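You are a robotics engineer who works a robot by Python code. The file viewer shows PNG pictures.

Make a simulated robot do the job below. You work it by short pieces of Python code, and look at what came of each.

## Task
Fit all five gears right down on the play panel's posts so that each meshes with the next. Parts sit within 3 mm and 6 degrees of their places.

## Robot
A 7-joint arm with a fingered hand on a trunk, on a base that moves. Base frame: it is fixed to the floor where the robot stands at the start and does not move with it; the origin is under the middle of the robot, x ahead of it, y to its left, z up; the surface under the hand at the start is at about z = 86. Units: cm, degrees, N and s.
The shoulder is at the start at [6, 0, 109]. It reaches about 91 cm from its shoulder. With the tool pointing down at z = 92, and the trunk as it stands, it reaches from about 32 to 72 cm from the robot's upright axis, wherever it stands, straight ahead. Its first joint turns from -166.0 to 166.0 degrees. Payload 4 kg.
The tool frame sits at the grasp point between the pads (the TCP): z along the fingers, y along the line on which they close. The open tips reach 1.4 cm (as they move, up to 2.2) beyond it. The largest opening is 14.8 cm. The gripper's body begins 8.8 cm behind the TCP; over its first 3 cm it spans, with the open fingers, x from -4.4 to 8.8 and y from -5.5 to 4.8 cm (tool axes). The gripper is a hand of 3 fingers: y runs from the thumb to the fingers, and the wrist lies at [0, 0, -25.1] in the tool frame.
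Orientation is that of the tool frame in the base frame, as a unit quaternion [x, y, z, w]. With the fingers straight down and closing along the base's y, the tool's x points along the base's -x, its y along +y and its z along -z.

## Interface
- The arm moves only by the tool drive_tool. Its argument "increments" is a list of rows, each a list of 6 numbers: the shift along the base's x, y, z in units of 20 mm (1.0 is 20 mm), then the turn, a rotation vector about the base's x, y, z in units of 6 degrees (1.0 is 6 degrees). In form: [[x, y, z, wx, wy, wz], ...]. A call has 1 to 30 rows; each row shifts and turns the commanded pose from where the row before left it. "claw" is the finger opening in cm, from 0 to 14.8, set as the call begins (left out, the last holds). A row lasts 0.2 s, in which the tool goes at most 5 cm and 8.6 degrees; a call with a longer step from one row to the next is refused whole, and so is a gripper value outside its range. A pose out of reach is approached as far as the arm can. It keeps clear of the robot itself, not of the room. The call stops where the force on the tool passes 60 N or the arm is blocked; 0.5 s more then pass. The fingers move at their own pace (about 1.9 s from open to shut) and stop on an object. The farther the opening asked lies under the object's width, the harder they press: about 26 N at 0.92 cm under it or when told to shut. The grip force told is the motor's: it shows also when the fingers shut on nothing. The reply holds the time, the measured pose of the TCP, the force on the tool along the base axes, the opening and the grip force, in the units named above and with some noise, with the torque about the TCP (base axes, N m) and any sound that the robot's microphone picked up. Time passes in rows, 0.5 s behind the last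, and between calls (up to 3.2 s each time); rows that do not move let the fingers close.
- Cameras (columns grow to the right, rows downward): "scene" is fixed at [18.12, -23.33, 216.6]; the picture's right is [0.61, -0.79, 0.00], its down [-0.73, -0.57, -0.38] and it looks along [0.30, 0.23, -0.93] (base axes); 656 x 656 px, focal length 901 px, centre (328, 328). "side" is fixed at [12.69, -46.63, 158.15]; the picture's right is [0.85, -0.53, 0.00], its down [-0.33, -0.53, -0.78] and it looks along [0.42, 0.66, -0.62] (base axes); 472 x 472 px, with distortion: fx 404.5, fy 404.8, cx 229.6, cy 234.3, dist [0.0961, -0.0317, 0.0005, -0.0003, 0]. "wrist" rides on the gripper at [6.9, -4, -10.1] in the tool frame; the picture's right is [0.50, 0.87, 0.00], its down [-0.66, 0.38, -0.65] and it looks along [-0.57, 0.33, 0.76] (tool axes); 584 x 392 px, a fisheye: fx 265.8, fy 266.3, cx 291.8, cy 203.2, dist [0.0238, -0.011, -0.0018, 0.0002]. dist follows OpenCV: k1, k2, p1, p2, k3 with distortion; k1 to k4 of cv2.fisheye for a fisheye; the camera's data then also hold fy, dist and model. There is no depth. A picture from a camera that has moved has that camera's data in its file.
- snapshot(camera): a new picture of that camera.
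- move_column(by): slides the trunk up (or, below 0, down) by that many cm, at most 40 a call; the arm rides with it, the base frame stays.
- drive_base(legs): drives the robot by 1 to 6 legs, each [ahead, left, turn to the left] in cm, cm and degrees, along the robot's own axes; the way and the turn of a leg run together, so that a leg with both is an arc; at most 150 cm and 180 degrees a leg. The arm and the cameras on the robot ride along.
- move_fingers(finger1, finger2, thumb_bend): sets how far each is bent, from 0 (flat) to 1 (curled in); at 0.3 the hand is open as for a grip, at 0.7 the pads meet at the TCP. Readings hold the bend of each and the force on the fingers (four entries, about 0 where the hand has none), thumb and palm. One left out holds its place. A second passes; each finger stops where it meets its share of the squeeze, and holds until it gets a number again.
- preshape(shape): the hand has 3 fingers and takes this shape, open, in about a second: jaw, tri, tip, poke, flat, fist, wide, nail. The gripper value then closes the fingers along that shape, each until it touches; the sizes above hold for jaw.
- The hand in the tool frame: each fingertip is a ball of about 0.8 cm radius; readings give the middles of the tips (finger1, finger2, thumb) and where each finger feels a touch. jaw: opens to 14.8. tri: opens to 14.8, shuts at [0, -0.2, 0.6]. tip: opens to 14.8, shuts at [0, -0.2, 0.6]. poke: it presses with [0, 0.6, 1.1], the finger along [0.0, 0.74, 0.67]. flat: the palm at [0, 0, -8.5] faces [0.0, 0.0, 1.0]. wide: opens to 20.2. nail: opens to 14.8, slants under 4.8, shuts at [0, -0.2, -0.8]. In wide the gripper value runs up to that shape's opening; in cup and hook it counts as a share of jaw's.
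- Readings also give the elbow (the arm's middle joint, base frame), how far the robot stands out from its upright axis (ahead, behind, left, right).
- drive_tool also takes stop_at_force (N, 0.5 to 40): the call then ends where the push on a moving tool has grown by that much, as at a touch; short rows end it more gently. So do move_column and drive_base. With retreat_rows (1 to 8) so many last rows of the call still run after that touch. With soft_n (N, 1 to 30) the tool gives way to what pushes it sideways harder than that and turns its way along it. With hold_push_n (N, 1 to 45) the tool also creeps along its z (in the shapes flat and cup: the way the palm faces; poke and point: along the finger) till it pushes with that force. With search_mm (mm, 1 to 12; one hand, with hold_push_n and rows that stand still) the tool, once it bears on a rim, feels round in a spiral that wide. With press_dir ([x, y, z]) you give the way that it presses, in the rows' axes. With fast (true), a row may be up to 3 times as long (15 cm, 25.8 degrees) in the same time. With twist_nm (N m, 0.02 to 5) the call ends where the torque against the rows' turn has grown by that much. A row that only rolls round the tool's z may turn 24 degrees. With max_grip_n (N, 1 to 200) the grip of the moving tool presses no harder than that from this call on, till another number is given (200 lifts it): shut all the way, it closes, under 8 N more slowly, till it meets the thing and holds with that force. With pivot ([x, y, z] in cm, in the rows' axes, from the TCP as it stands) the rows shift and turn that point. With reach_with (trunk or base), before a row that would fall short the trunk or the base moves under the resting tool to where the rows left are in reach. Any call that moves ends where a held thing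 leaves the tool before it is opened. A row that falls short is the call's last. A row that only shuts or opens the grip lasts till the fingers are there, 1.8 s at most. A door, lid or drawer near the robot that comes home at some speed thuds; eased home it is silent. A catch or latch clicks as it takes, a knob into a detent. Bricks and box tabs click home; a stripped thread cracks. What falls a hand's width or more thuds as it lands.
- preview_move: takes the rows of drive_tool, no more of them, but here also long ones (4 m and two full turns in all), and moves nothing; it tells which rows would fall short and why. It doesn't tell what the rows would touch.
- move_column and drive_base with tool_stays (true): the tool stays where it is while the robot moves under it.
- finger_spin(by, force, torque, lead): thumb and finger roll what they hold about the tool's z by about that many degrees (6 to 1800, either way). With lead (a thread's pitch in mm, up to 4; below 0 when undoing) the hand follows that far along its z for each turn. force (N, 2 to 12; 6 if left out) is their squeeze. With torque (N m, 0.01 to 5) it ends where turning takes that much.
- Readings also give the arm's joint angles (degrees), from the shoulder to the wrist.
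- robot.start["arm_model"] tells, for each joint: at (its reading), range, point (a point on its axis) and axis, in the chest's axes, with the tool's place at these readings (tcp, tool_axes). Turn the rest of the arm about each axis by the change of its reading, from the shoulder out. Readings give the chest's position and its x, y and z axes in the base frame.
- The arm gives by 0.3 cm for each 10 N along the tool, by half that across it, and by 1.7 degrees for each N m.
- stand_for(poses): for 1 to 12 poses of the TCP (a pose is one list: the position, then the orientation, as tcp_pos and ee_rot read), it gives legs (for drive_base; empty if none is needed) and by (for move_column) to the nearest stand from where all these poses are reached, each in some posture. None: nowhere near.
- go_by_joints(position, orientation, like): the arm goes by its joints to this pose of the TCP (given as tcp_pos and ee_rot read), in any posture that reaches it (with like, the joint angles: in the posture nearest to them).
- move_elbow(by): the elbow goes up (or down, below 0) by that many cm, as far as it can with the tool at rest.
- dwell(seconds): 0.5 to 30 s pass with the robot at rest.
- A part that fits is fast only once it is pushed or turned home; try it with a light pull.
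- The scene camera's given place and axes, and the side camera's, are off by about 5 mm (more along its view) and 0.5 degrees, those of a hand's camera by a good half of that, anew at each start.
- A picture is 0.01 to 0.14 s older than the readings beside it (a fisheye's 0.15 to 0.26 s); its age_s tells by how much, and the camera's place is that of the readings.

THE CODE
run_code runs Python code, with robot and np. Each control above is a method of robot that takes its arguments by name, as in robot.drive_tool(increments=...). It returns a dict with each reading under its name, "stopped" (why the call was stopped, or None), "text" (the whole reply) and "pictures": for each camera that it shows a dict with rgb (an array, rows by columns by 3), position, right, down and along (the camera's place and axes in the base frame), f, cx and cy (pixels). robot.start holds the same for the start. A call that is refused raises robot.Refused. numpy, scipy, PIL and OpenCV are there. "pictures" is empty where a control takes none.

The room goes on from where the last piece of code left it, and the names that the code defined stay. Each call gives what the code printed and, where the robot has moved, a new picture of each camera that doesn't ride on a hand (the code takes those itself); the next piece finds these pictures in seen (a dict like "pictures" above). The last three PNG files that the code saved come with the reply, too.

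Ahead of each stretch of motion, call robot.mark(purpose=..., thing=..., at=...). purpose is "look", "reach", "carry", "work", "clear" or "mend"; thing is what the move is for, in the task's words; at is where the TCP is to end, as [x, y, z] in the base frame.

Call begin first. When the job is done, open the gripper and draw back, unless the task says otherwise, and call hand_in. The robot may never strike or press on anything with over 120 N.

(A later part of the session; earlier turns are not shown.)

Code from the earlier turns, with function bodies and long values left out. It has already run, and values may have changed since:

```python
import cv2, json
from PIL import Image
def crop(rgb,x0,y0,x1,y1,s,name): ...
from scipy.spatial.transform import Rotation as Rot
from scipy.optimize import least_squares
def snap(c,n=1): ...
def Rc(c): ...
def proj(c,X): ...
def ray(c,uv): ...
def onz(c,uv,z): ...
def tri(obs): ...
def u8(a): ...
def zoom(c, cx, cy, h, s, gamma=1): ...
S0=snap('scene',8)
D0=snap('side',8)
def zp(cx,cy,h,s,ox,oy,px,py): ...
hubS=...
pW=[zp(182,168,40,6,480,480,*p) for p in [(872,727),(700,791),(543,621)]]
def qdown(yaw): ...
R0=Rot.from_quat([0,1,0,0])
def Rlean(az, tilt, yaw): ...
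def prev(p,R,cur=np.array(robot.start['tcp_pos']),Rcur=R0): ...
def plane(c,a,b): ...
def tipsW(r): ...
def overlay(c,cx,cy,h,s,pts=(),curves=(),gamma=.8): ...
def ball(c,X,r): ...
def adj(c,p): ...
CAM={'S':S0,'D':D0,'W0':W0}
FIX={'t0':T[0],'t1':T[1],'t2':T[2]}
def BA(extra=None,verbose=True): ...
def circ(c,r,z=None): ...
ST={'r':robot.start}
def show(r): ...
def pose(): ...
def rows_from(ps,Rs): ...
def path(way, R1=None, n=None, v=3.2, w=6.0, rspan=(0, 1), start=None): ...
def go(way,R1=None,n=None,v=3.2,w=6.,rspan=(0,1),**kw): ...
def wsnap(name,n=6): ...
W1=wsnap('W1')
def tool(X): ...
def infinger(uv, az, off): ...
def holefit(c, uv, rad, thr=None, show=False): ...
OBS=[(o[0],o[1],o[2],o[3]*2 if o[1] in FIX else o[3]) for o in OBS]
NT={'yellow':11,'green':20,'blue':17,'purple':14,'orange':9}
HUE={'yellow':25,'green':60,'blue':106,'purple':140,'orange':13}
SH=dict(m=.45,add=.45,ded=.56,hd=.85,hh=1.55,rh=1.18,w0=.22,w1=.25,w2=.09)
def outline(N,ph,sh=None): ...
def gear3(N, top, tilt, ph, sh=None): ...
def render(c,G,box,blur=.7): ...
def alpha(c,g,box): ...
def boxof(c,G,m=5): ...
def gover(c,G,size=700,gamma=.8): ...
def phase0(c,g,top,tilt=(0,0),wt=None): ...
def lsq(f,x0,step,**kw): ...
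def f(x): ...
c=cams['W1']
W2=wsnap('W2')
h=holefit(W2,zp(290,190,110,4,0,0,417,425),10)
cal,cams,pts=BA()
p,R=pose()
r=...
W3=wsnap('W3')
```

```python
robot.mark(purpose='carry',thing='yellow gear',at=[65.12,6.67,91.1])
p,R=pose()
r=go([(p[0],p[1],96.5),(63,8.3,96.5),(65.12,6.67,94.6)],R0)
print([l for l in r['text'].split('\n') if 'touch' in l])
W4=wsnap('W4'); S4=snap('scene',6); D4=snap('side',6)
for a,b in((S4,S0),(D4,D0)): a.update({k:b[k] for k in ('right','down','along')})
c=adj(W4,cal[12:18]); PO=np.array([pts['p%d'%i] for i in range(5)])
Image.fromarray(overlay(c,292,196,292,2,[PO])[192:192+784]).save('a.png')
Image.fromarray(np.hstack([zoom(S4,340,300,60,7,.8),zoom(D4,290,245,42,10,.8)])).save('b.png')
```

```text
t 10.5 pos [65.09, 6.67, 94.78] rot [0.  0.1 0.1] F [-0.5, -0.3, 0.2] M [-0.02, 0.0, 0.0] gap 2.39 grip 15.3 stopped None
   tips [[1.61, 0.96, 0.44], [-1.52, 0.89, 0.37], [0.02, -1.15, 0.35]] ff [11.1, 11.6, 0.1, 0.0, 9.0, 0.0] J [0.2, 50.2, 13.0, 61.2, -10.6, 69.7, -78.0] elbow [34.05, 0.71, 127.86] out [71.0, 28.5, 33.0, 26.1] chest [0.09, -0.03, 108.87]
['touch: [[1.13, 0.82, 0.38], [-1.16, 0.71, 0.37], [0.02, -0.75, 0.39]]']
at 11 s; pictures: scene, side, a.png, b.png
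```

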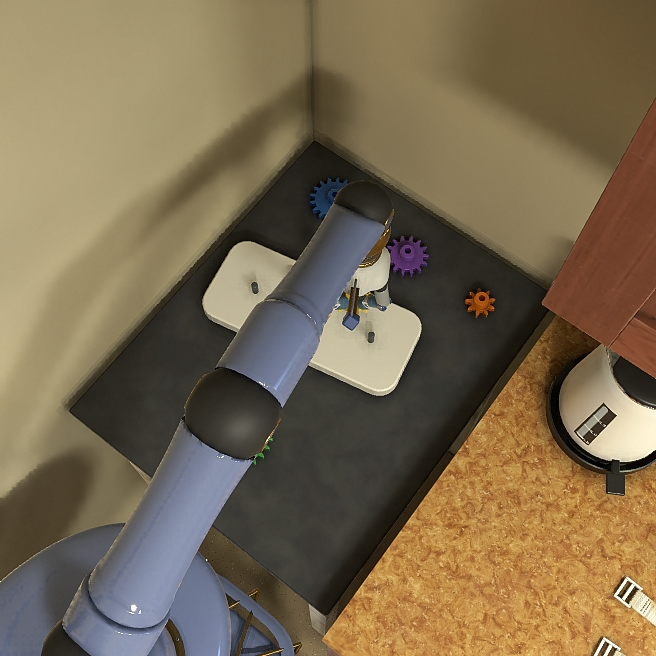

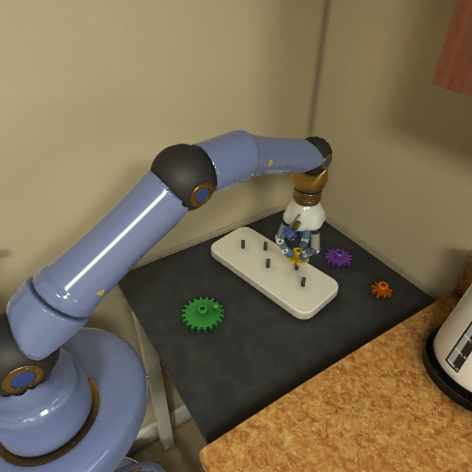

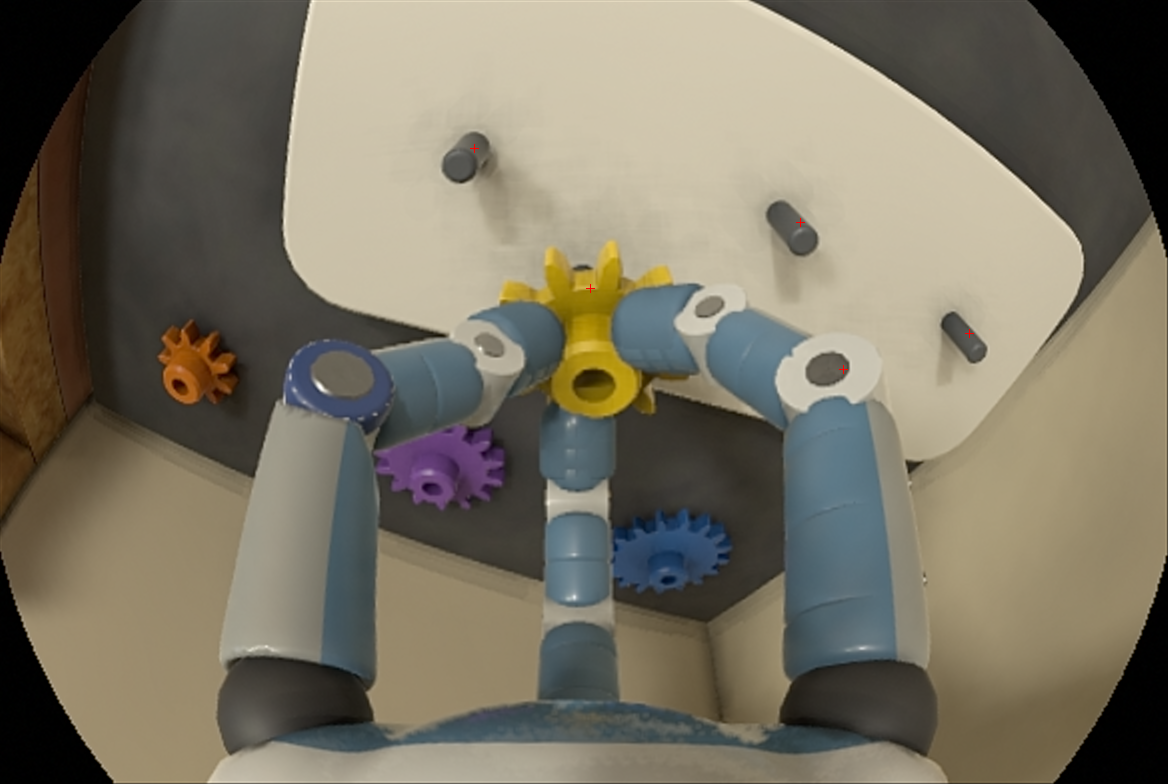

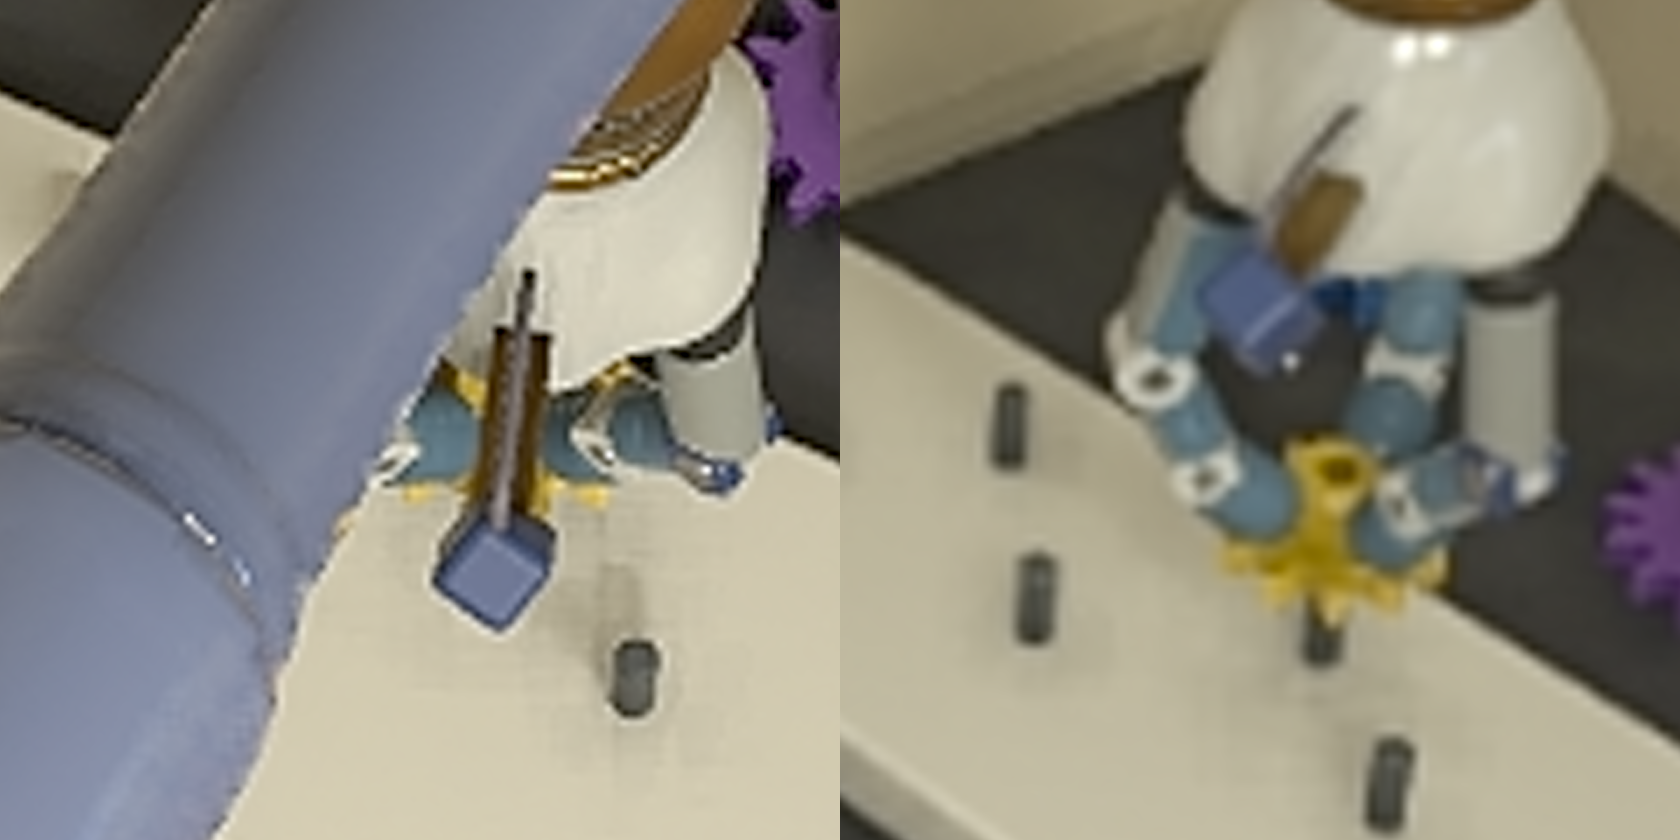

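```python
PS=dict(r=.45,h=2.2,ch=.1)
def post3(mid,ps=None):
    ps=ps or PS; mid=np.array(mid)
    return np.vstack([circ(mid,ps['r'],mid[2]-ps['h']/2),circ(mid,ps['r'],mid[2]+ps['h']/2-ps['ch']),circ(mid,ps['r']-ps['ch'],mid[2]+ps['h']/2)])
def rpost(c,mid,box,sh=(0,0),ps=None,blur=.6):
    x0,y0,x1,y1=box; S_=12; im=np.zeros(((y1-y0)*S_,(x1-x0)*S_),np.uint8)
    u=np.round(((proj(c,post3(mid,ps))+sh-[x0,y0]+.5)*S_-.5)*16).astype(np.int32)
    cv2.fillConvexPoly(im,cv2.convexHull(u),255,cv2.LINE_8,4)
    return cv2.GaussianBlur(cv2.resize(im.astype(np.float32)/255,(x1-x0,y1-y0),interpolation=cv2.INTER_AREA),(0,0),blur)
def apost(c,box):
    g=c['rgb'][box[1]:box[3],box[0]:box[2]].astype(np.float32)[...,0]
    bg=cv2.morphologyEx(g,cv2.MORPH_DILATE,np.ones((5,5))); bg=np.maximum(bg,np.percentile(g,70)*.85)
    fg=np.percentile(g[g<.6*np.percentile(g,70)],50); return np.clip((bg*.95-g)/(bg*.95-fg*1.15),0,1)
def pbox(c,mid,m=7,sh=(0,0)):
    u=proj(c,post3(mid))+sh; return (int(u[:,0].min()-m),int(u[:,1].min()-m),int(u[:,0].max()+m+1),int(u[:,1].max()+m+1))
def postobs(c,mid,shape=False):
    box=pbox(c,mid,9 if c.get('model')=='fisheye' else 4); A=apost(c,box); M=rpost(c,mid,box); yy,xx=np.mgrid[:A.shape[0],:A.shape[1]]
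    B=A>.6; sh=np.array([xx[B].mean()-(xx*M).sum()/M.sum(),yy[B].mean()-(yy*M).sum()/M.sum()])
    box=pbox(c,mid,3,sh); A=apost(c,box)
    if shape: s=lsq(lambda x:(rpost(c,mid,box,x[:2],dict(r=x[2],h=x[3],ch=x[4]))-A).ravel(),[*sh,.45,2.2,.1],[.2,.2,.02,.05,.03]); return s.x,s.cost
    s=lsq(lambda x:(rpost(c,mid,box,x)-A).ravel(),sh,[.2,.2]); return proj(c,mid)[0]+s.x,s.cost
c=adj(W4,cal[12:18])
for i in (4,2,0): print(i,postobs(c,PO[i],True))
for i in (4,2): print(i,postobs(cams['W1'],PO[i],True))
for i in range(5): print(i,postobs(cams['D'],PO[i],True))
Image.fromarray(np.hstack([zoom(W4,235,80,30,12,.7),zoom(W4,396,114,30,12,.7)])).save('a.png')
Image.fromarray(np.hstack([zoom(W4,99,181,30,9,.7),zoom(W4,220,232,40,7,.7)[10:550],zoom(W4,335,276,40,7,.7)[10:550]])).save('b.png')
Image.fromarray(zoom(W4,295,165,65,8,.8)).save('c.png')
```

```text
4 (array([-3.2567893 ,  4.92294237,  0.55688662,  2.13836847,  0.2177099 ]), np.float32(16.929443))
2 (array([-4.65495289e+00,  2.37723664e+00,  4.87445374e-01,  2.27478928e+00,
       -1.56096397e-03]), np.float32(4.3858447))
0 (array([-2.50593645,  2.04811673,  0.50411132,  2.39776268,  0.13884713]), np.float32(4.510457))
4 (array([-4.7261741 ,  4.967699  ,  0.03626407,  4.91887215, -1.32753733]), np.float32(50.314384))
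2 (array([-0.34715402,  0.37678262,  0.48140233,  2.41140748,  0.1473443 ]), np.float32(2.3012116))
0 (array([-0.04027801,  0.06284019,  0.51102523,  2.37514309,  0.09152491]), np.float32(0.56006134))
1 (array([-0.07349579, -0.38278255,  0.45134795,  2.57982193,  0.26707972]), np.float32(8.698761))
2 (array([-0.03058462,  0.03411096,  0.50774275,  2.26424657,  0.00937724]), np.float32(0.2846379))
3 (array([-0.13773645,  0.06141186,  0.49480288,  2.23172852,  0.97534581]), np.float32(10.858378))
4 (array([-0.05993734,  0.09317821,  0.46427722,  2.35566692, -0.02145585]), np.float32(0.5388119))
at 11 s; pictures: a.png, b.png, c.png
```

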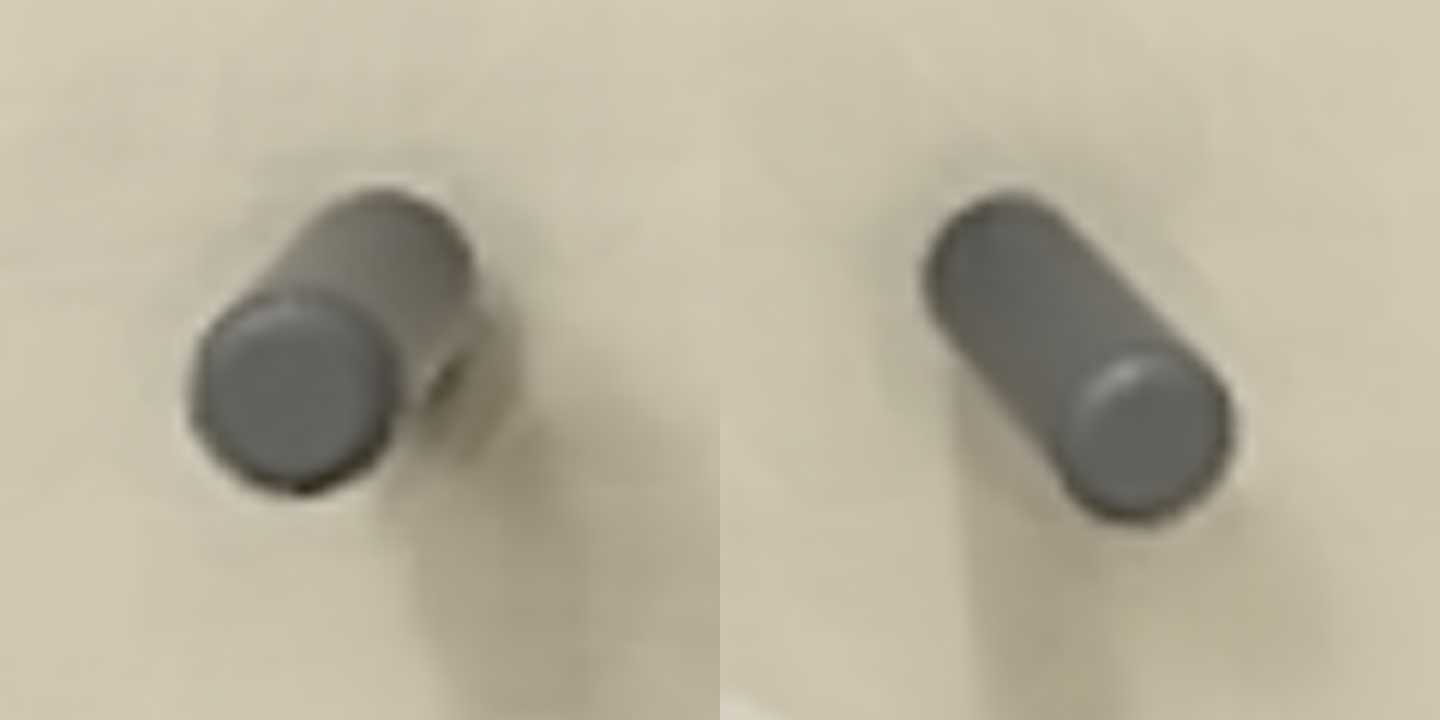

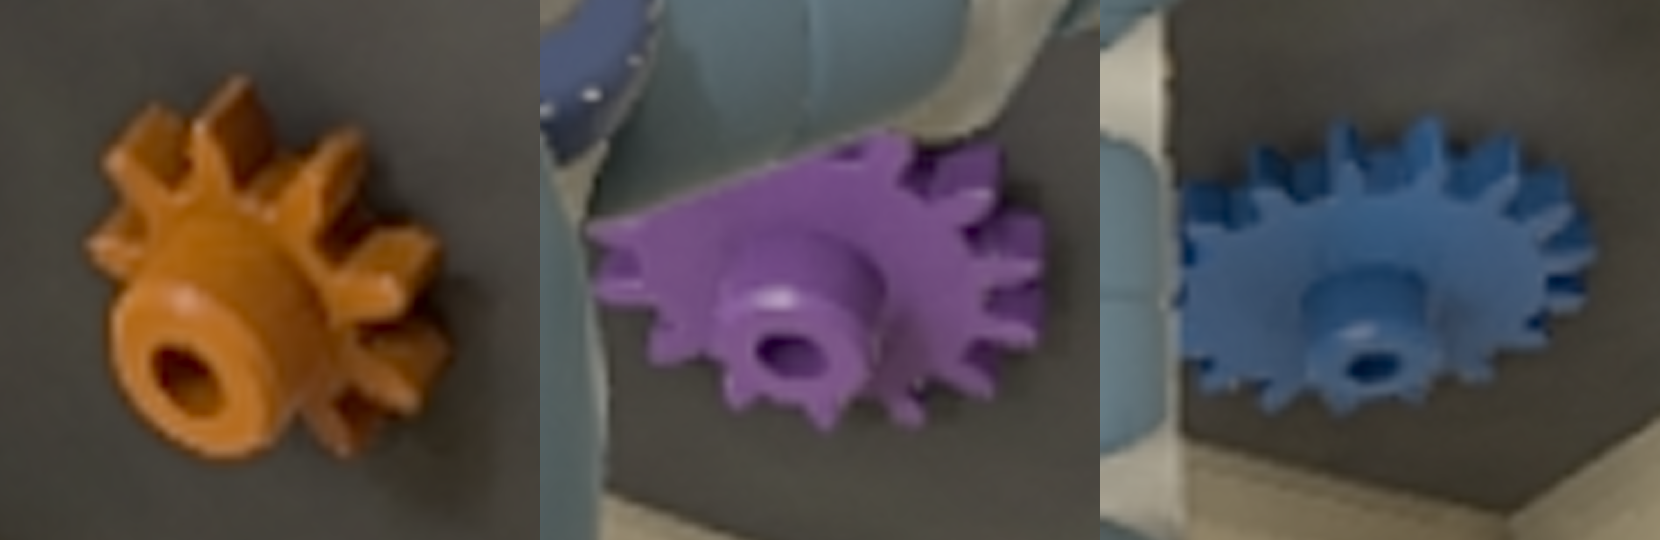

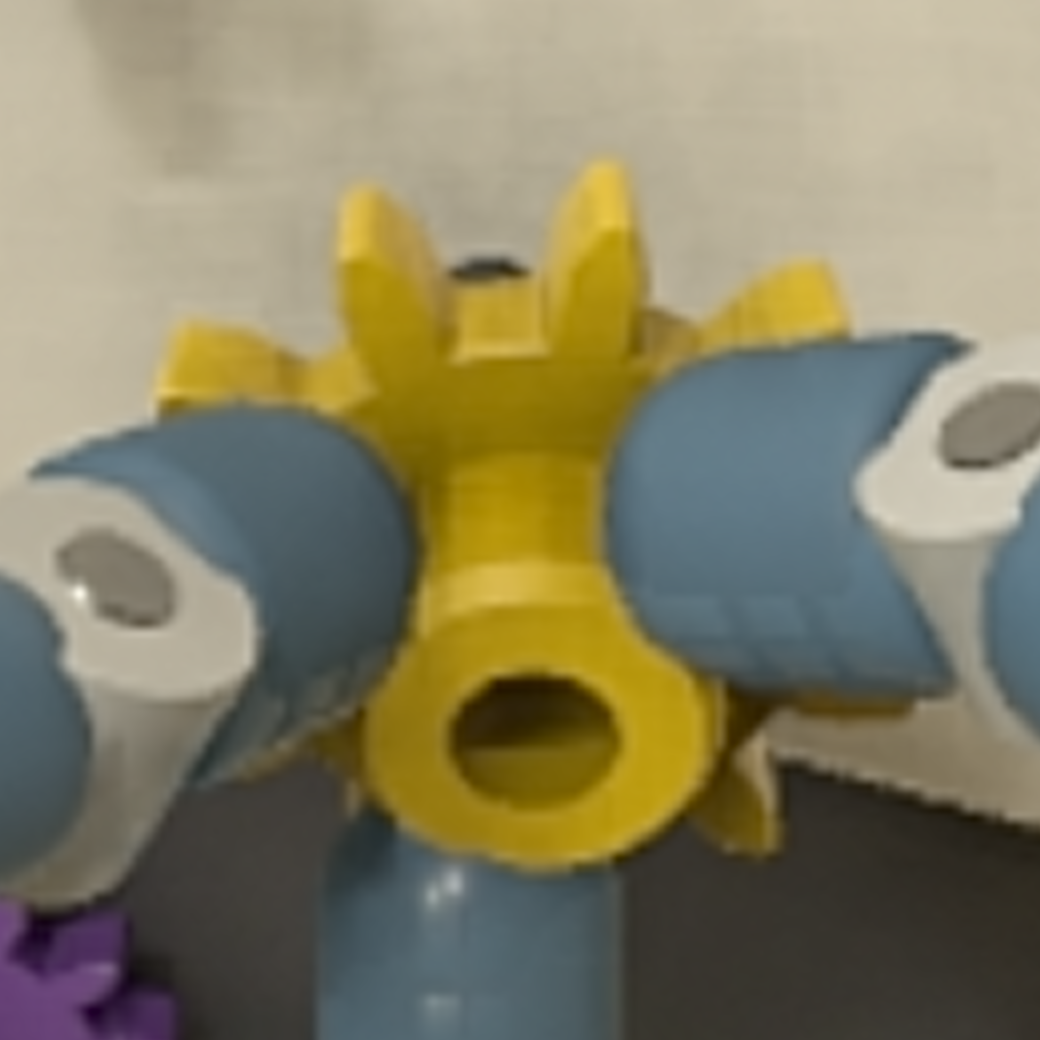

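```python
from scipy.ndimage import map_coordinates as mc
PS.update(r=.48,h=2.3,ch=.1)
c=adj(W4,cal[12:18])
new=[]
for k,n,uv,s in OBS:
    if n[0]=='p' and n[1].isdigit() and (k in('S','W0') or (k=='D' and n in('p0','p2','p4')) or (k=='W1' and n=='p2')):
        u,co=postobs(cams[k],pts[n]); print(k,n,np.round(u-uv,2),round(float(co),1)); new.append((k,n,u,.15 if k=='S' else .25))
    else: new.append((k,n,uv,s))
OBS=new
for i in (2,0): u,co=postobs(c,PO[i]); OBS.append(('W4','p%d'%i,u,.3)); print(i,u)
# post 4: middle of foot and top circles picked by eye
a=np.array(zp(235,80,30,12,0,0,383,279)); b=np.array(zp(235,80,30,12,0,0,297,388)); q=proj(c,[PO[4]-[0,0,1.15],PO[4]+[0,0,1.07],PO[4]])
u=(a+b)/2+q[2]-(q[0]+q[1])/2; print(4,u,postobs(c,PO[4]),b-a,q[1]-q[0]); OBS.append(('W4','p4',u,.4))
OBS+=[('W4','orange',zp(99,181,30,9,0,0,187,380),.4),('W4','purple',zp(220,232,40,7,540,-10,791,356),.4),('W4','blue',zp(335,276,40,7,1100,-10,1374,367),.4)]
CAM.pop('W3',None)
def wcam(c,pm,pv):
    c=adj(c,pm); R=Rot.from_rotvec(pv[3:],degrees=True); c['position']=c['position']+pv[:3]
    c['right'],c['down'],c['along']=R.apply(Rc(c)); return c
def BA2(verbose=True):
    names=sorted({o[1] for o in OBS}-set(FIX)); wv=sorted({o[0] for o in OBS if o[0][0]=='W'}); nw=len(wv)
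    X0=[pts[n] if n in pts else tri([(CAM[o[0]],np.array(o[2])) for o in OBS if o[1]==n])[0] for n in names]
    by={k:[o for o in OBS if o[0]==k] for k in ['S','D']+wv}
    def unpack(x):
        cs={'S':adj(CAM['S'],x[:6]),'D':adj(CAM['D'],x[6:12])}
        for i,k in enumerate(wv): cs[k]=wcam(CAM[k],x[12:18],x[18+6*i:24+6*i])
        P_=dict(zip(names,x[18+6*nw:].reshape(-1,3))); P_.update(FIX); return cs,P_
    def f(x):
        cs,P_=unpack(x); r=[]
        for k,L in by.items():
            r+=list(((proj(cs[k],[P_[o[1]] for o in L])-np.array([o[2] for o in L]))/np.array([o[3] for o in L])[:,None]).ravel())
        r+=list(x[:18]/np.array([.4,.4,.7,.4,.4,.4]*2+[.2,.2,.3,.25,.25,.25]))
        r+=list(x[18:18+6*nw]/np.array([.1,.1,.1,.08,.08,.08]*nw))
        hz=np.array([P_[g][2] for g in hubS]); r+=list((hz-hz.mean())/.015); r+=[(hz.mean()-88.55)/.12]
        pz=np.array([P_['p%d'%i][2] for i in range(5)]); r+=list((pz-pz.mean())/.015)
        r+=[(P_['tc'][2]-P_['tn'][2])/.05]
        return np.array(r)
    s=least_squares(f,np.r_[cal,np.zeros(6*nw),np.ravel(X0)]); cs,P_=unpack(s.x)
    sd=np.sqrt(np.diag(np.linalg.inv(s.jac.T@s.jac)))
    if verbose:
        print('cost',2*s.cost,len(s.fun)-len(s.x)); print(np.round(s.x[:18+6*nw].reshape(-1,6),2),wv)
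        for i,n in enumerate(names): print(n,np.round(P_[n],2),np.round(sd[18+6*nw+3*i:21+6*nw+3*i],2))
    return s.x[:18],cs,P_
cal,cams,pts=BA2()
for k,n,uv,s in OBS:
    if k=='W4': print(k,n,np.round(proj(cams[k],pts[n])[0]-uv,1),end='; ')
PO=np.array([pts['p%d'%i] for i in range(5)]); print(np.linalg.norm(np.diff(PO,axis=0),axis=1))
```

```text
S p0 [0.12 0.02] 1.9
D p0 [ 0.01 -0.12] 0.8
W0 p0 [0.42 0.13] 2.4
S p1 [ 0.1  -0.01] 1.8
W0 p1 [-4.03  9.33] 50.8
S p2 [ 0.06 -0.14] 1.8
D p2 [-0.08 -0.05] 0.4
W0 p2 [-0.07  0.21] 7.5
S p3 [-0.28 -0.  ] 2.2
S p4 [-0.14 -0.29] 2.4
D p4 [-0.19 -0.08] 0.6
W1 p2 [-0.18  0.07] 2.9
2 [395.54714426 113.78913105]
0 [481.72739214 168.63795209]
4 [233.42460157  77.64798887] (array([233.7772183 ,  78.45533351]), np.float32(28.582834)) [-7.16666667  9.08333333] [-6.69808946  8.65369372]
cost 1051.8216100552563 78
[[ 0.11 -0.39 -0.43 -0.22 -0.54 -0.43]
 [ 0.06 -0.14 -0.35  0.11  0.28 -0.13]
 [-0.11  0.07 -0.13 -0.11 -0.29 -0.11]
 [-0.05  0.   -0.2   0.07  0.07 -0.04]
 [ 0.06  0.   -0.04 -0.04 -0.05  0.03]
 [ 0.05 -0.04  0.02 -0.   -0.01 -0.  ]
 [-0.04  0.01  0.24 -0.    0.01  0.02]] ['W0', 'W1', 'W2', 'W4']
blue [80.3  21.66 88.39] [0.19 0.19 0.1 ]
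green [39.65  8.64 88.39] [0.14 0.16 0.1 ]
orange [79.59 -7.84 88.4 ] [0.2 0.2 0.1]
p0 [58.71 20.91 90.05] [0.15 0.17 0.11]
p1 [63.53 17.03 90.12] [0.15 0.17 0.11]
p2 [59.88 11.35 90.04] [0.15 0.16 0.11]
p3 [65.45  6.92 90.07] [0.16 0.17 0.11]
p4 [63.07  1.72 90.06] [0.16 0.17 0.11]
purple [79.25  6.18 88.4 ] [0.19 0.19 0.1 ]
tc [88.42 32.13 85.29] [0.3  0.24 0.2 ]
tn [27.04 31.94 85.31] [0.16 0.19 0.21]
yellow [40.6  25.96 88.4 ] [0.13 0.16 0.1 ]
W4 p2 [ 0.3 -0.1]; W4 p0 [0.1 0. ]; W4 p4 [-0.2  0.3]; W4 orange [0.1 0.1]; W4 purple [-0.4 -0. ]; W4 blue [-0.1 -0.2]; [6.18264206 6.74717818 7.12167253 5.71637072]
at 11 s; pictures: none, as the robot has not moved
```

```python
def gmask(c,g):
    hsv=cv2.cvtColor(c['rgb'].astype(np.float32)/255,cv2.COLOR_RGB2HSV); dh=np.abs((hsv[...,0]/2-HUE[g]+90)%180-90)
    smin={'yellow':.55,'orange':.6,'green':.3,'purple':.3,'blue':.5}[g]
    return ((dh<(8 if g in('yellow','orange') else 20))&(hsv[...,1]>smin)&(hsv[...,2]>.06)).astype(np.float32)
def gsamples(N,sh=None):
    sh=sh or SH; o=outline(N,0,sh); a=o; b=np.roll(o,-1,0); P_=[];T_=[];K=[]
    for u in (.3,.7):
        m=a+(b-a)*u; tg=(b-a)/np.linalg.norm(b-a,axis=1,keepdims=True)
        for z,k in ((-sh['hh'],0),(-sh['hh']-sh['hd'],1)):
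            P_.append(np.c_[m,np.full(len(m),z)]); T_.append(np.c_[tg,0*tg[:,0]]); K+= [k]*len(m)
    tt=np.linspace(0,2*np.pi,48,endpoint=False)
    P_.append(sh.get('rb',.5)*np.c_[np.cos(tt),np.sin(tt),0*tt]); T_.append(-np.c_[-np.sin(tt),np.cos(tt),0*tt]); K+=[2]*48
    return np.vstack(P_),np.vstack(T_),np.array(K)
def Rg(x): return Rot.from_rotvec([x[3],x[4],0],degrees=True)*Rot.from_euler('z',x[5],degrees=True)
def edges(c,g,x,rng,hole=True):
    N=NT[g]; P_,T_,K=gsamples(N); R=Rg(x); X=R.apply(P_)+x[:3]; u=proj(c,X); tg=proj(c,X+.02*R.apply(T_))-u; tg/=np.linalg.norm(tg,axis=1,keepdims=True)
    n=np.c_[-tg[:,1],tg[:,0]]   # outward (seen from above)
    G=gear3(N,x[:3],x[3:5],x[5]); H,W_=c['rgb'].shape[:2]; box=boxof(c,G,8); sil=render(c,G,box,.3); M=gmask(c,g)
    at=lambda im,p,o=(0,0): mc(im,[p[...,1]-o[1],p[...,0]-o[0]],order=1,mode='constant')
    hull=cv2.convexHull(proj(c,np.vstack([G['h0'],G['h1'],G['h2']])).astype(np.float32))
    inh=np.array([cv2.pointPolygonTest(hull,(float(a),float(b)),True)>-1.5 for a,b in u])
    outsil=at(sil,u+1.2*n,box[:2])<.3
    ok=(at(M,u-(rng*.6+1)*n)>.9)&(at(M,u-1.*n)>.3)&np.where(K==2,hole,np.where(K==0,~inh,outsil))
    ok&=(u[:,0]>4)&(u[:,1]>4)&(u[:,0]<W_-4)&(u[:,1]<H-4)
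    s=np.arange(-rng,rng+.01,.125); Q=u[:,None]+s[None,:,None]*n[:,None]
    im=cv2.GaussianBlur(c['rgb'].astype(np.float32),(0,0),.6)
    V=np.stack([mc(im[...,k],[Q[...,1],Q[...,0]],order=3,mode='nearest') for k in range(3)],-1); gm=np.linalg.norm(np.gradient(V,axis=1),axis=2)*8
    k=np.argmax(gm*np.exp(-(s/rng)**2*.4),1); k=np.argmax(gm*(np.abs(s[None]-s[k][:,None])<.6),1); gk=gm[np.arange(len(k)),k]; ok&=(k>0)&(k<len(s)-1)&(gk>5)
    E=u+s[k][:,None]*n; w=np.clip(gk/25,.3,1)*np.where((K==0)&~outsil,.6,1)
    return P_[ok],E[ok],n[ok],w[ok],K[ok]
def gfit(cs,g,x0,prior=None,its=(3,2,1.5,1.25),hole=True):
    x=np.array(x0,float); pr=np.array(prior if prior is not None else [1,1,1,10,10,30.]); x0=x.copy()
    for rng in its:
        Es=[edges(c,g,x,rng if c.get('model')=='fisheye' else min(rng,1.25),hole) for c in cs]
        def f(y):
            R=Rg(y); return np.concatenate([((proj(c,R.apply(e[0])+y[:3])-e[1])*e[2]).sum(1)*e[3]/.5 for c,e in zip(cs,Es) if len(e[0])])
        def ff(y):
            r=f(y); r=np.sign(r)*np.sqrt(np.log1p(r*r)); return np.r_[r,(y-x0)/pr]
        s=least_squares(ff,x); x=s.x
    sd=np.sqrt(np.diag(np.linalg.inv(s.jac.T@s.jac)))
    print(g,'fit',np.round(x,2),'sd',np.round(sd,2),'n',[len(e[0]) for e in Es],'med',np.round(np.median(np.abs(f(x)))*.5,2))
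    return x,Es
def gshow(c,g,x,E=None,size=800,gamma=.8,extra=()):
    G=gear3(NT[g],x[:3],x[3:5],x[5]); b=boxof(c,G); h=int(max(b[2]-b[0],b[3]-b[1])/2)+2; s=max(1,int(round(size/(2*h)))); cx,cy=(b[0]+b[2])/2,(b[1]+b[3])/2
    im=overlay(c,cx,cy,h,s,[],[G[k] for k in('top','h1','hole')]+list(extra),gamma)
    if E is not None:
        for e in (E[1]-[cx,cy])*s+h*s: cv2.circle(im,(int(round(e[0])),int(round(e[1]))),2,(255,255,255),-1)
    return cv2.resize(im,(size,size))
def scanphase(c,g,x):
    best=[]
    for ph in np.arange(0,360/NT[g],360/NT[g]/16):
        y=np.array(x,float); y[5]=ph; e=edges(c,g,y,1.25); best.append((e[3][e[4]<2].sum(),ph))
    return max(best)[1]
SH.update(w0=.24,w1=.27,w2=.09)
# on the table first, as a check of the shape
for k in ('W1','W2'):
    c=cams[k]; x=np.r_[pts['yellow'],0,0,6.4]; x,E=gfit([c],'yellow',x)
im0=gshow(c,'yellow',x,E[0])
c=cams['W4']; h=holefit(W4,zp(295,165,65,8,0,0,535,741),10)[0]; p,R=pose()
x=np.r_[onz(c,h,p[2]+.3)[0],0,0,0]; x[5]=scanphase(c,'yellow',x); print(x)
x,E=gfit([c],'yellow',x); xY=x
print('bottom of bore',x[:3]+Rg(x).apply([0,0,-2.38]),'post',PO[3])
D4c=adj(D4,cal[6:12])
Image.fromarray(np.hstack([im0,gshow(c,'yellow',x,E[0],extra=[circ(PO[3],.48,PO[3][2]-1.15)]),gshow(D4c,'yellow',x,extra=[circ(PO[3],.48,PO[3][2]-1.15)])])).save('a.png')
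```

```text
yellow fit [40.61 25.96 88.42 -0.3  -0.4   6.46] sd [0.02 0.01 0.04 0.26 0.27 0.11] n [315] med 0.31
yellow fit [40.63 25.97 88.38  0.77  0.21  6.37] sd [0.02 0.01 0.03 0.23 0.24 0.12] n [211] med 0.27
[65.14759601  7.06099935 95.08        0.          0.          4.09090909]
yellow fit [65.09  7.04 95.17 -0.68 -0.29  3.25] sd [0.02 0.02 0.03 0.32 0.34 0.21] n [132] med 0.35
bottom of bore [65.10473659  7.01553777 92.79468242] post [65.45439662  6.91913347 90.06608979]
at 11 s; pictures: none, as the robot has not moved
```

```python
OBS=[(k,n,pW[1],.4) if (k,n)==('W0','p1') else (k,n,uv,s) for k,n,uv,s in OBS]
cal,cams,pts=BA2()
for k,n,uv,s in OBS:
    e=proj(cams[k],pts[n])[0]-uv
    if k=='W4' or np.abs(e).max()>2*s: print(k,n,np.round(e,1),end='; ')
PO=np.array([pts['p%d'%i] for i in range(5)]); print(np.linalg.norm(np.diff(PO,axis=0),axis=1))
c=cams['W1']; x,E=gfit([c],'yellow',np.r_[pts['yellow'],0,0,6.4])
c=cams['W2']; x,E=gfit([c],'yellow',np.r_[pts['yellow'],0,0,6.4]); im0=gshow(c,'yellow',x,E[0],600)
c=cams['W4']; x=np.r_[onz(c,h,xY[2])[0],0,0,3.3]
x,E=gfit([c],'yellow',x); xY=x
print('bottom of bore',x[:3]+Rg(x).apply([0,0,-2.38]),'post',PO[3])
D4c=adj(D4,cal[6:12])
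Image.fromarray(np.hstack([im0,gshow(c,'yellow',x,E[0],600,extra=[circ(PO[3],.48,PO[3][2]-1.15)]),gshow(D4c,'yellow',x,None,600,extra=[circ(PO[3],.48,PO[3][2]-1.15)])])).save('d.png')
```

```text
cost 37.87763446112805 78
[[ 0.18 -0.4   0.25 -0.2  -0.45 -0.43]
 [ 0.08 -0.02  0.11  0.05  0.34 -0.19]
 [-0.03  0.12 -0.2  -0.03 -0.27 -0.17]
 [-0.09  0.02  0.07  0.03 -0.02 -0.02]
 [ 0.12 -0.02 -0.11 -0.01  0.05  0.04]
 [ 0.06 -0.06  0.02 -0.01 -0.01 -0.01]
 [-0.08  0.05  0.06  0.01  0.   -0.01]] ['W0', 'W1', 'W2', 'W4']
blue [80.16 21.69 88.45] [0.19 0.19 0.1 ]
green [39.64  8.69 88.45] [0.14 0.16 0.1 ]
orange [79.33 -7.67 88.45] [0.2 0.2 0.1]
p0 [58.68 20.97 90.01] [0.15 0.17 0.11]
p1 [63.16 17.09 90.01] [0.15 0.17 0.11]
p2 [59.83 11.43 90.02] [0.15 0.16 0.11]
p3 [65.32  7.03 90.02] [0.16 0.17 0.11]
p4 [62.96  1.85 90.01] [0.16 0.17 0.11]
purple [79.01  6.26 88.45] [0.19 0.19 0.1 ]
tc [88.24 32.13 85.44] [0.3  0.24 0.2 ]
tn [27.07 32.01 85.45] [0.16 0.19 0.2 ]
yellow [40.61 26.03 88.45] [0.13 0.16 0.1 ]
W4 p2 [ 0.1 -0.1]; W4 p0 [-0.   0.1]; W4 p4 [0.1 0.1]; W4 orange [-0.   0.1]; W4 purple [-0.2 -0.1]; W4 blue [0.1 0.1]; [5.92963255 6.56831043 7.03227034 5.68883579]
yellow fit [40.62 26.03 88.44 -0.18 -0.36  6.4 ] sd [0.02 0.01 0.04 0.26 0.27 0.11] n [315] med 0.31
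yellow fit [40.61 26.02 88.48  0.75  0.15  6.29] sd [0.02 0.01 0.03 0.23 0.24 0.12] n [212] med 0.28
yellow fit [65.    7.12 95.13 -0.31 -0.64  3.17] sd [0.02 0.02 0.04 0.33 0.34 0.22] n [129] med 0.32
bottom of bore [65.02216679  7.11079208 92.75176402] post [65.31741253  7.0288112  90.01588113]
at 11 s; pictures: d.png
```

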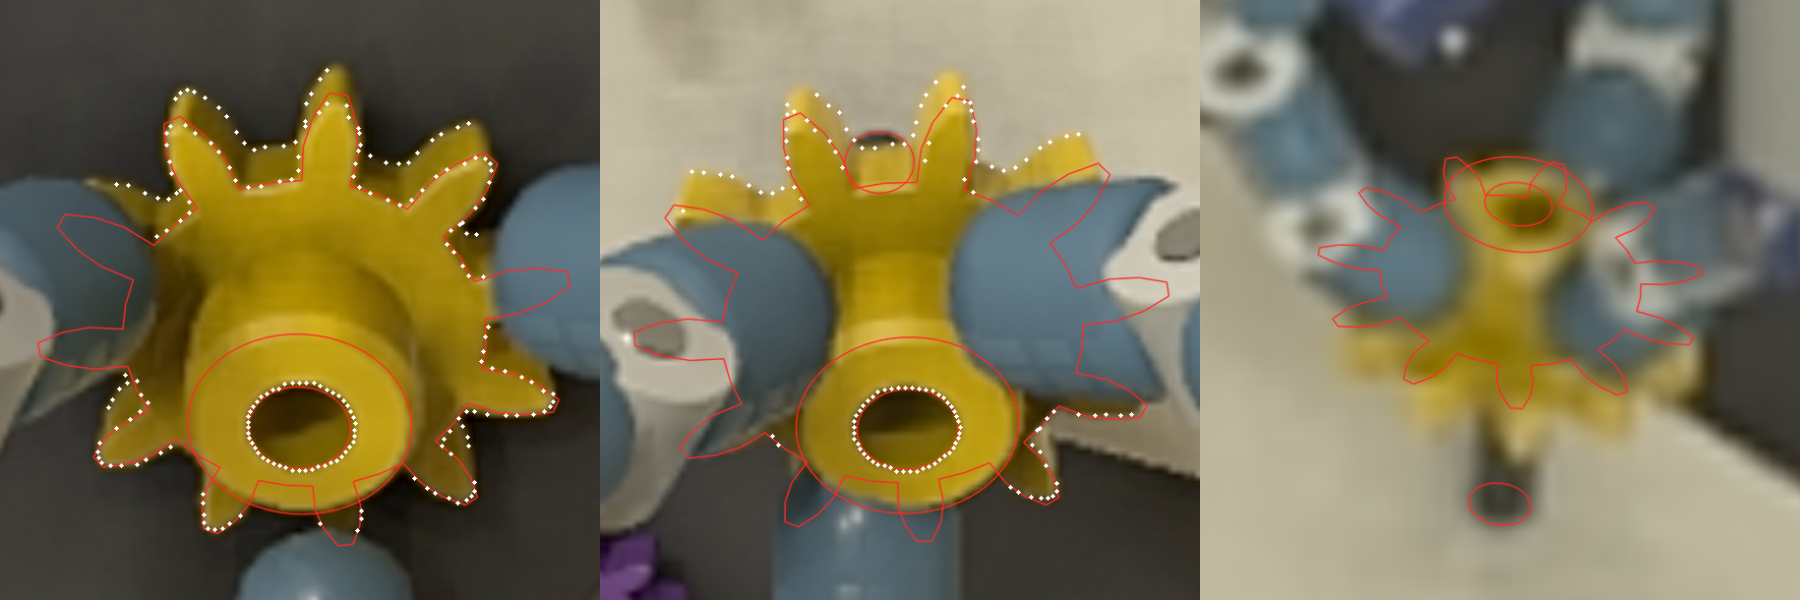

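```python
for i in (0,2,4): print(i,postobs(D4c,PO[i])[0]-proj(D4c,PO[i])[0])
# shape refinement from the two clear views
def shapefit(views,keys):
    for it in range(3):
        data=[]
        for c,g,x in views:
            P_,T_,K=gsamples(NT[g]); e=edges(c,g,x,1.5)
            idx=[np.argmin(np.linalg.norm(P_-q,axis=1)) for q in e[0]]; data.append((idx,e))
        def f(y):
            sh=dict(SH); sh.update(zip(keys,y)); r=[]
            for (c,g,x),(idx,e) in zip(views,data):
                P_=gsamples(NT[g],sh)[0][idx]; r.append(((proj(c,Rg(x).apply(P_)+x[:3])-e[1])*e[2]).sum(1)*e[3]/.4)
            return np.concatenate(r)
        s=least_squares(f,[SH[k] for k in keys],loss='cauchy'); SH.update(zip(keys,map(float,s.x)))
    print({k:round(v,3) for k,v in SH.items()})
SH['rb']=.5
shapefit([(cams[k],'yellow',np.r_[pts['yellow'],0,0,6.38]) for k in('W1','W2')],['add','ded','hd','hh','w0','w1','w2','rb'])
for k in ('W1','W2'): gfit([cams[k]],'yellow',np.r_[pts['yellow'],0,0,6.4])
x,E=gfit([cams['W4']],'yellow',xY); x2,E2=gfit([cams['W4'],D4c],'yellow',x)
CT=np.array([6.9,-4,-10.1]); AX=R0.inv().apply(Rc(W1))
def toolpose(name,c):
    # tool pose that goes with a refined camera pose
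    raw=adj(dict(position=CT,right=AXn[0],down=AXn[1],along=AXn[2]),cal[12:18])
    R=Rot.from_matrix(Rc(c).T@Rc(raw)); return c['position']-R.apply(raw['position']),R
a_=np.array([-6.9,4,0])/np.hypot(6.9,4); tl=np.arctan2(.6539,.7566)
AXn=np.array([[a_[1],-a_[0],0],[a_[0]*np.cos(tl),a_[1]*np.cos(tl),-np.sin(tl)],[a_[0]*np.sin(tl),a_[1]*np.sin(tl),np.cos(tl)]]); print(AXn,AX)
p,R=toolpose('W4',cams['W4']); print(p,(R*R0.inv()).as_rotvec(degrees=True),'gear in tool',R.inv().apply(x[:3]-p))
Image.fromarray(np.hstack([gshow(cams['W4'],'yellow',x2,E2[0],700),gshow(D4c,'yellow',x2,E2[1],700)])).save('d.png')
```

```text
0 [0.01311005 0.12137243]
2 [-0.08602764 -0.0100631 ]
4 [-0.00703834 -0.00273354]
{'m': 0.45, 'add': 0.377, 'ded': 0.504, 'hd': 0.87, 'hh': 1.455, 'rh': 1.2, 'w0': 0.279, 'w1': 0.294, 'w2': 0.078, 'rb': 0.527}
yellow fit [ 4.061e+01  2.602e+01  8.845e+01 -3.000e-01  1.000e-02  6.380e+00] sd [0.01 0.01 0.03 0.22 0.22 0.1 ] n [322] med 0.13
yellow fit [40.61 26.03 88.46  0.14  0.17  6.28] sd [0.01 0.01 0.02 0.18 0.19 0.1 ] n [226] med 0.14
yellow fit [65.09  7.18 94.99 -0.5   0.73  3.47] sd [0.02 0.01 0.02 0.24 0.29 0.18] n [151] med 0.19
yellow fit [65.11  7.19 94.96 -0.44  0.7   3.49] sd [0.02 0.01 0.02 0.25 0.29 0.19] n [151, 73] med 0.24
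[[ 0.50153044  0.86514     0.        ]
 [-0.65455551  0.37945247 -0.65389059]
 [-0.56570691  0.32794603  0.75658912]] [[ 4.97953499e-01  8.67203731e-01  5.02022343e-05]
 [-6.56064766e-01  3.76754116e-01 -6.53938345e-01]
 [-5.67116686e-01  3.25597951e-01  7.56547843e-01]]
[65.10714935  6.86667818 94.89023328] [-0.00734365  0.20559588 -0.07771636] gear in tool [ 0.0164027   0.31134491 -0.09978787]
at 11 s; pictures: d.png
```

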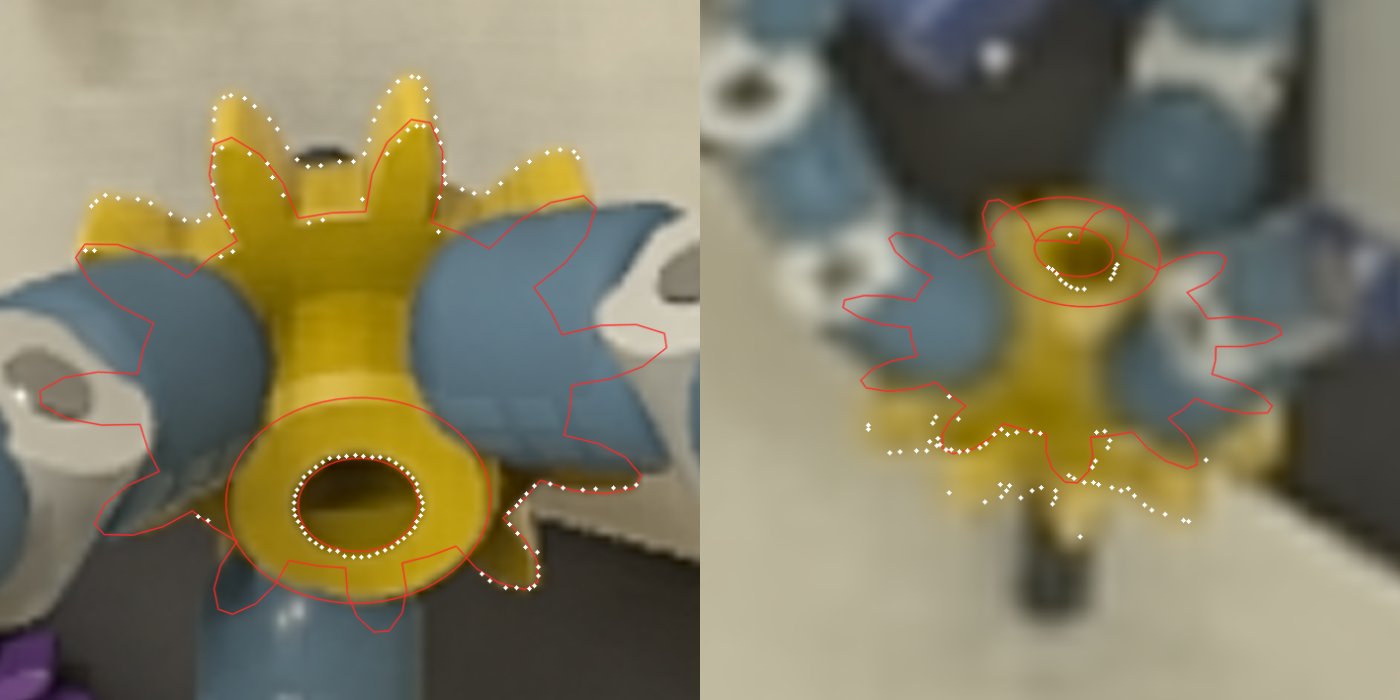

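```python
def rel(steps,**kw):
    rows=[[s[0]/2,s[1]/2,s[2]/2]+[v/6 for v in (list(s[3:])+[0,0,0])[:3]] for s in steps]
    return show(robot.drive_tool(increments=[[float(v) for v in r_] for r_ in rows],**kw))
def touch(): print([l for l in ST['r']['text'].split('\n') if any(w in l for w in('touch','sound','mean force','click'))])
robot.mark(purpose='carry',thing='yellow gear',at=[65.33,6.72,91.1])
r=rel([(.23,-.15,-.5)]+[(0,0,-.45)]*8,stop_at_force=4); print(r['text'])
W5=wsnap('W5'); D5=snap('side',4)
Image.fromarray(np.hstack([zoom(W5,292,150,140,3,.8),zoom(D5,290,245,42,10,.8)])).save('d.png')
```

```text
t 13.2 pos [65.38, 6.52, 90.98] rot [0.  0.  0.1] F [-0.6, -0.5, 1.4] M [0.0, 0.04, 0.03] gap 2.44 grip 15.0 stopped stopped in row 9: the force on the tool changed by as much as was asked; the commanded pose now lies on the row's line, as far along as the tool got
   tips [[1.6, 1.03, 0.37], [-1.52, 0.89, 0.37], [-0.07, -1.17, 0.34]] ff [12.0, 12.8, 0.0, 0.0, 9.0, 0.0] J [0.2, 53.0, 12.7, 62.8, -11.1, 65.3, -77.8] elbow [34.96, 0.76, 126.14] out [71.2, 28.5, 32.9, 26.1] chest [0.08, -0.04, 108.87]
clock: 13.2
tcp_pos: [65.38, 6.52, 90.98]
ee_rot: [-0.001, 1.0, 0.0, 0.0]
force: [-0.6, -0.5, 1.4]
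moment: [0.0, 0.04, 0.03]
finger_gap: 2.44
grasp_force: 15.0
shape: jaw
bend: [0.65, 0.65, 0.66]
finger forces: [12.0, 12.8, 0.0, 0.0, 9.0, 0.0]
fingertips: [[1.6, 1.03, 0.37], [-1.52, 0.89, 0.37], [-0.07, -1.17, 0.34]]
touch: [[1.08, 0.79, 0.37], [-1.08, 0.7, 0.42], [-0.04, -0.62, 0.29]]
joint angles: [0.2, 53.0, 12.7, 62.8, -11.1, 65.3, -77.8]
elbow: [34.96, 0.76, 126.14]
joints allow a turn about the tool's z of: [280.0, -110.0]
trunk travel left (down, up): [-52.5, 6.5]
robot x, y, heading: [-0.14, 0.23, 0.1]
stands out: [71.2, 28.5, 32.9, 26.1]
chest position: [0.08, -0.04, 108.87]
chest axes: [[1.0, 0.0, 0.0], [0.0, 1.0, 0.0], [0.0, 0.0, 1.0]]
stopped in row 9: the force on the tool changed by as much as was asked; the commanded pose now lies on the row's line, as far along as the tool got
at 13 s; pictures: scene, side, d.png
```

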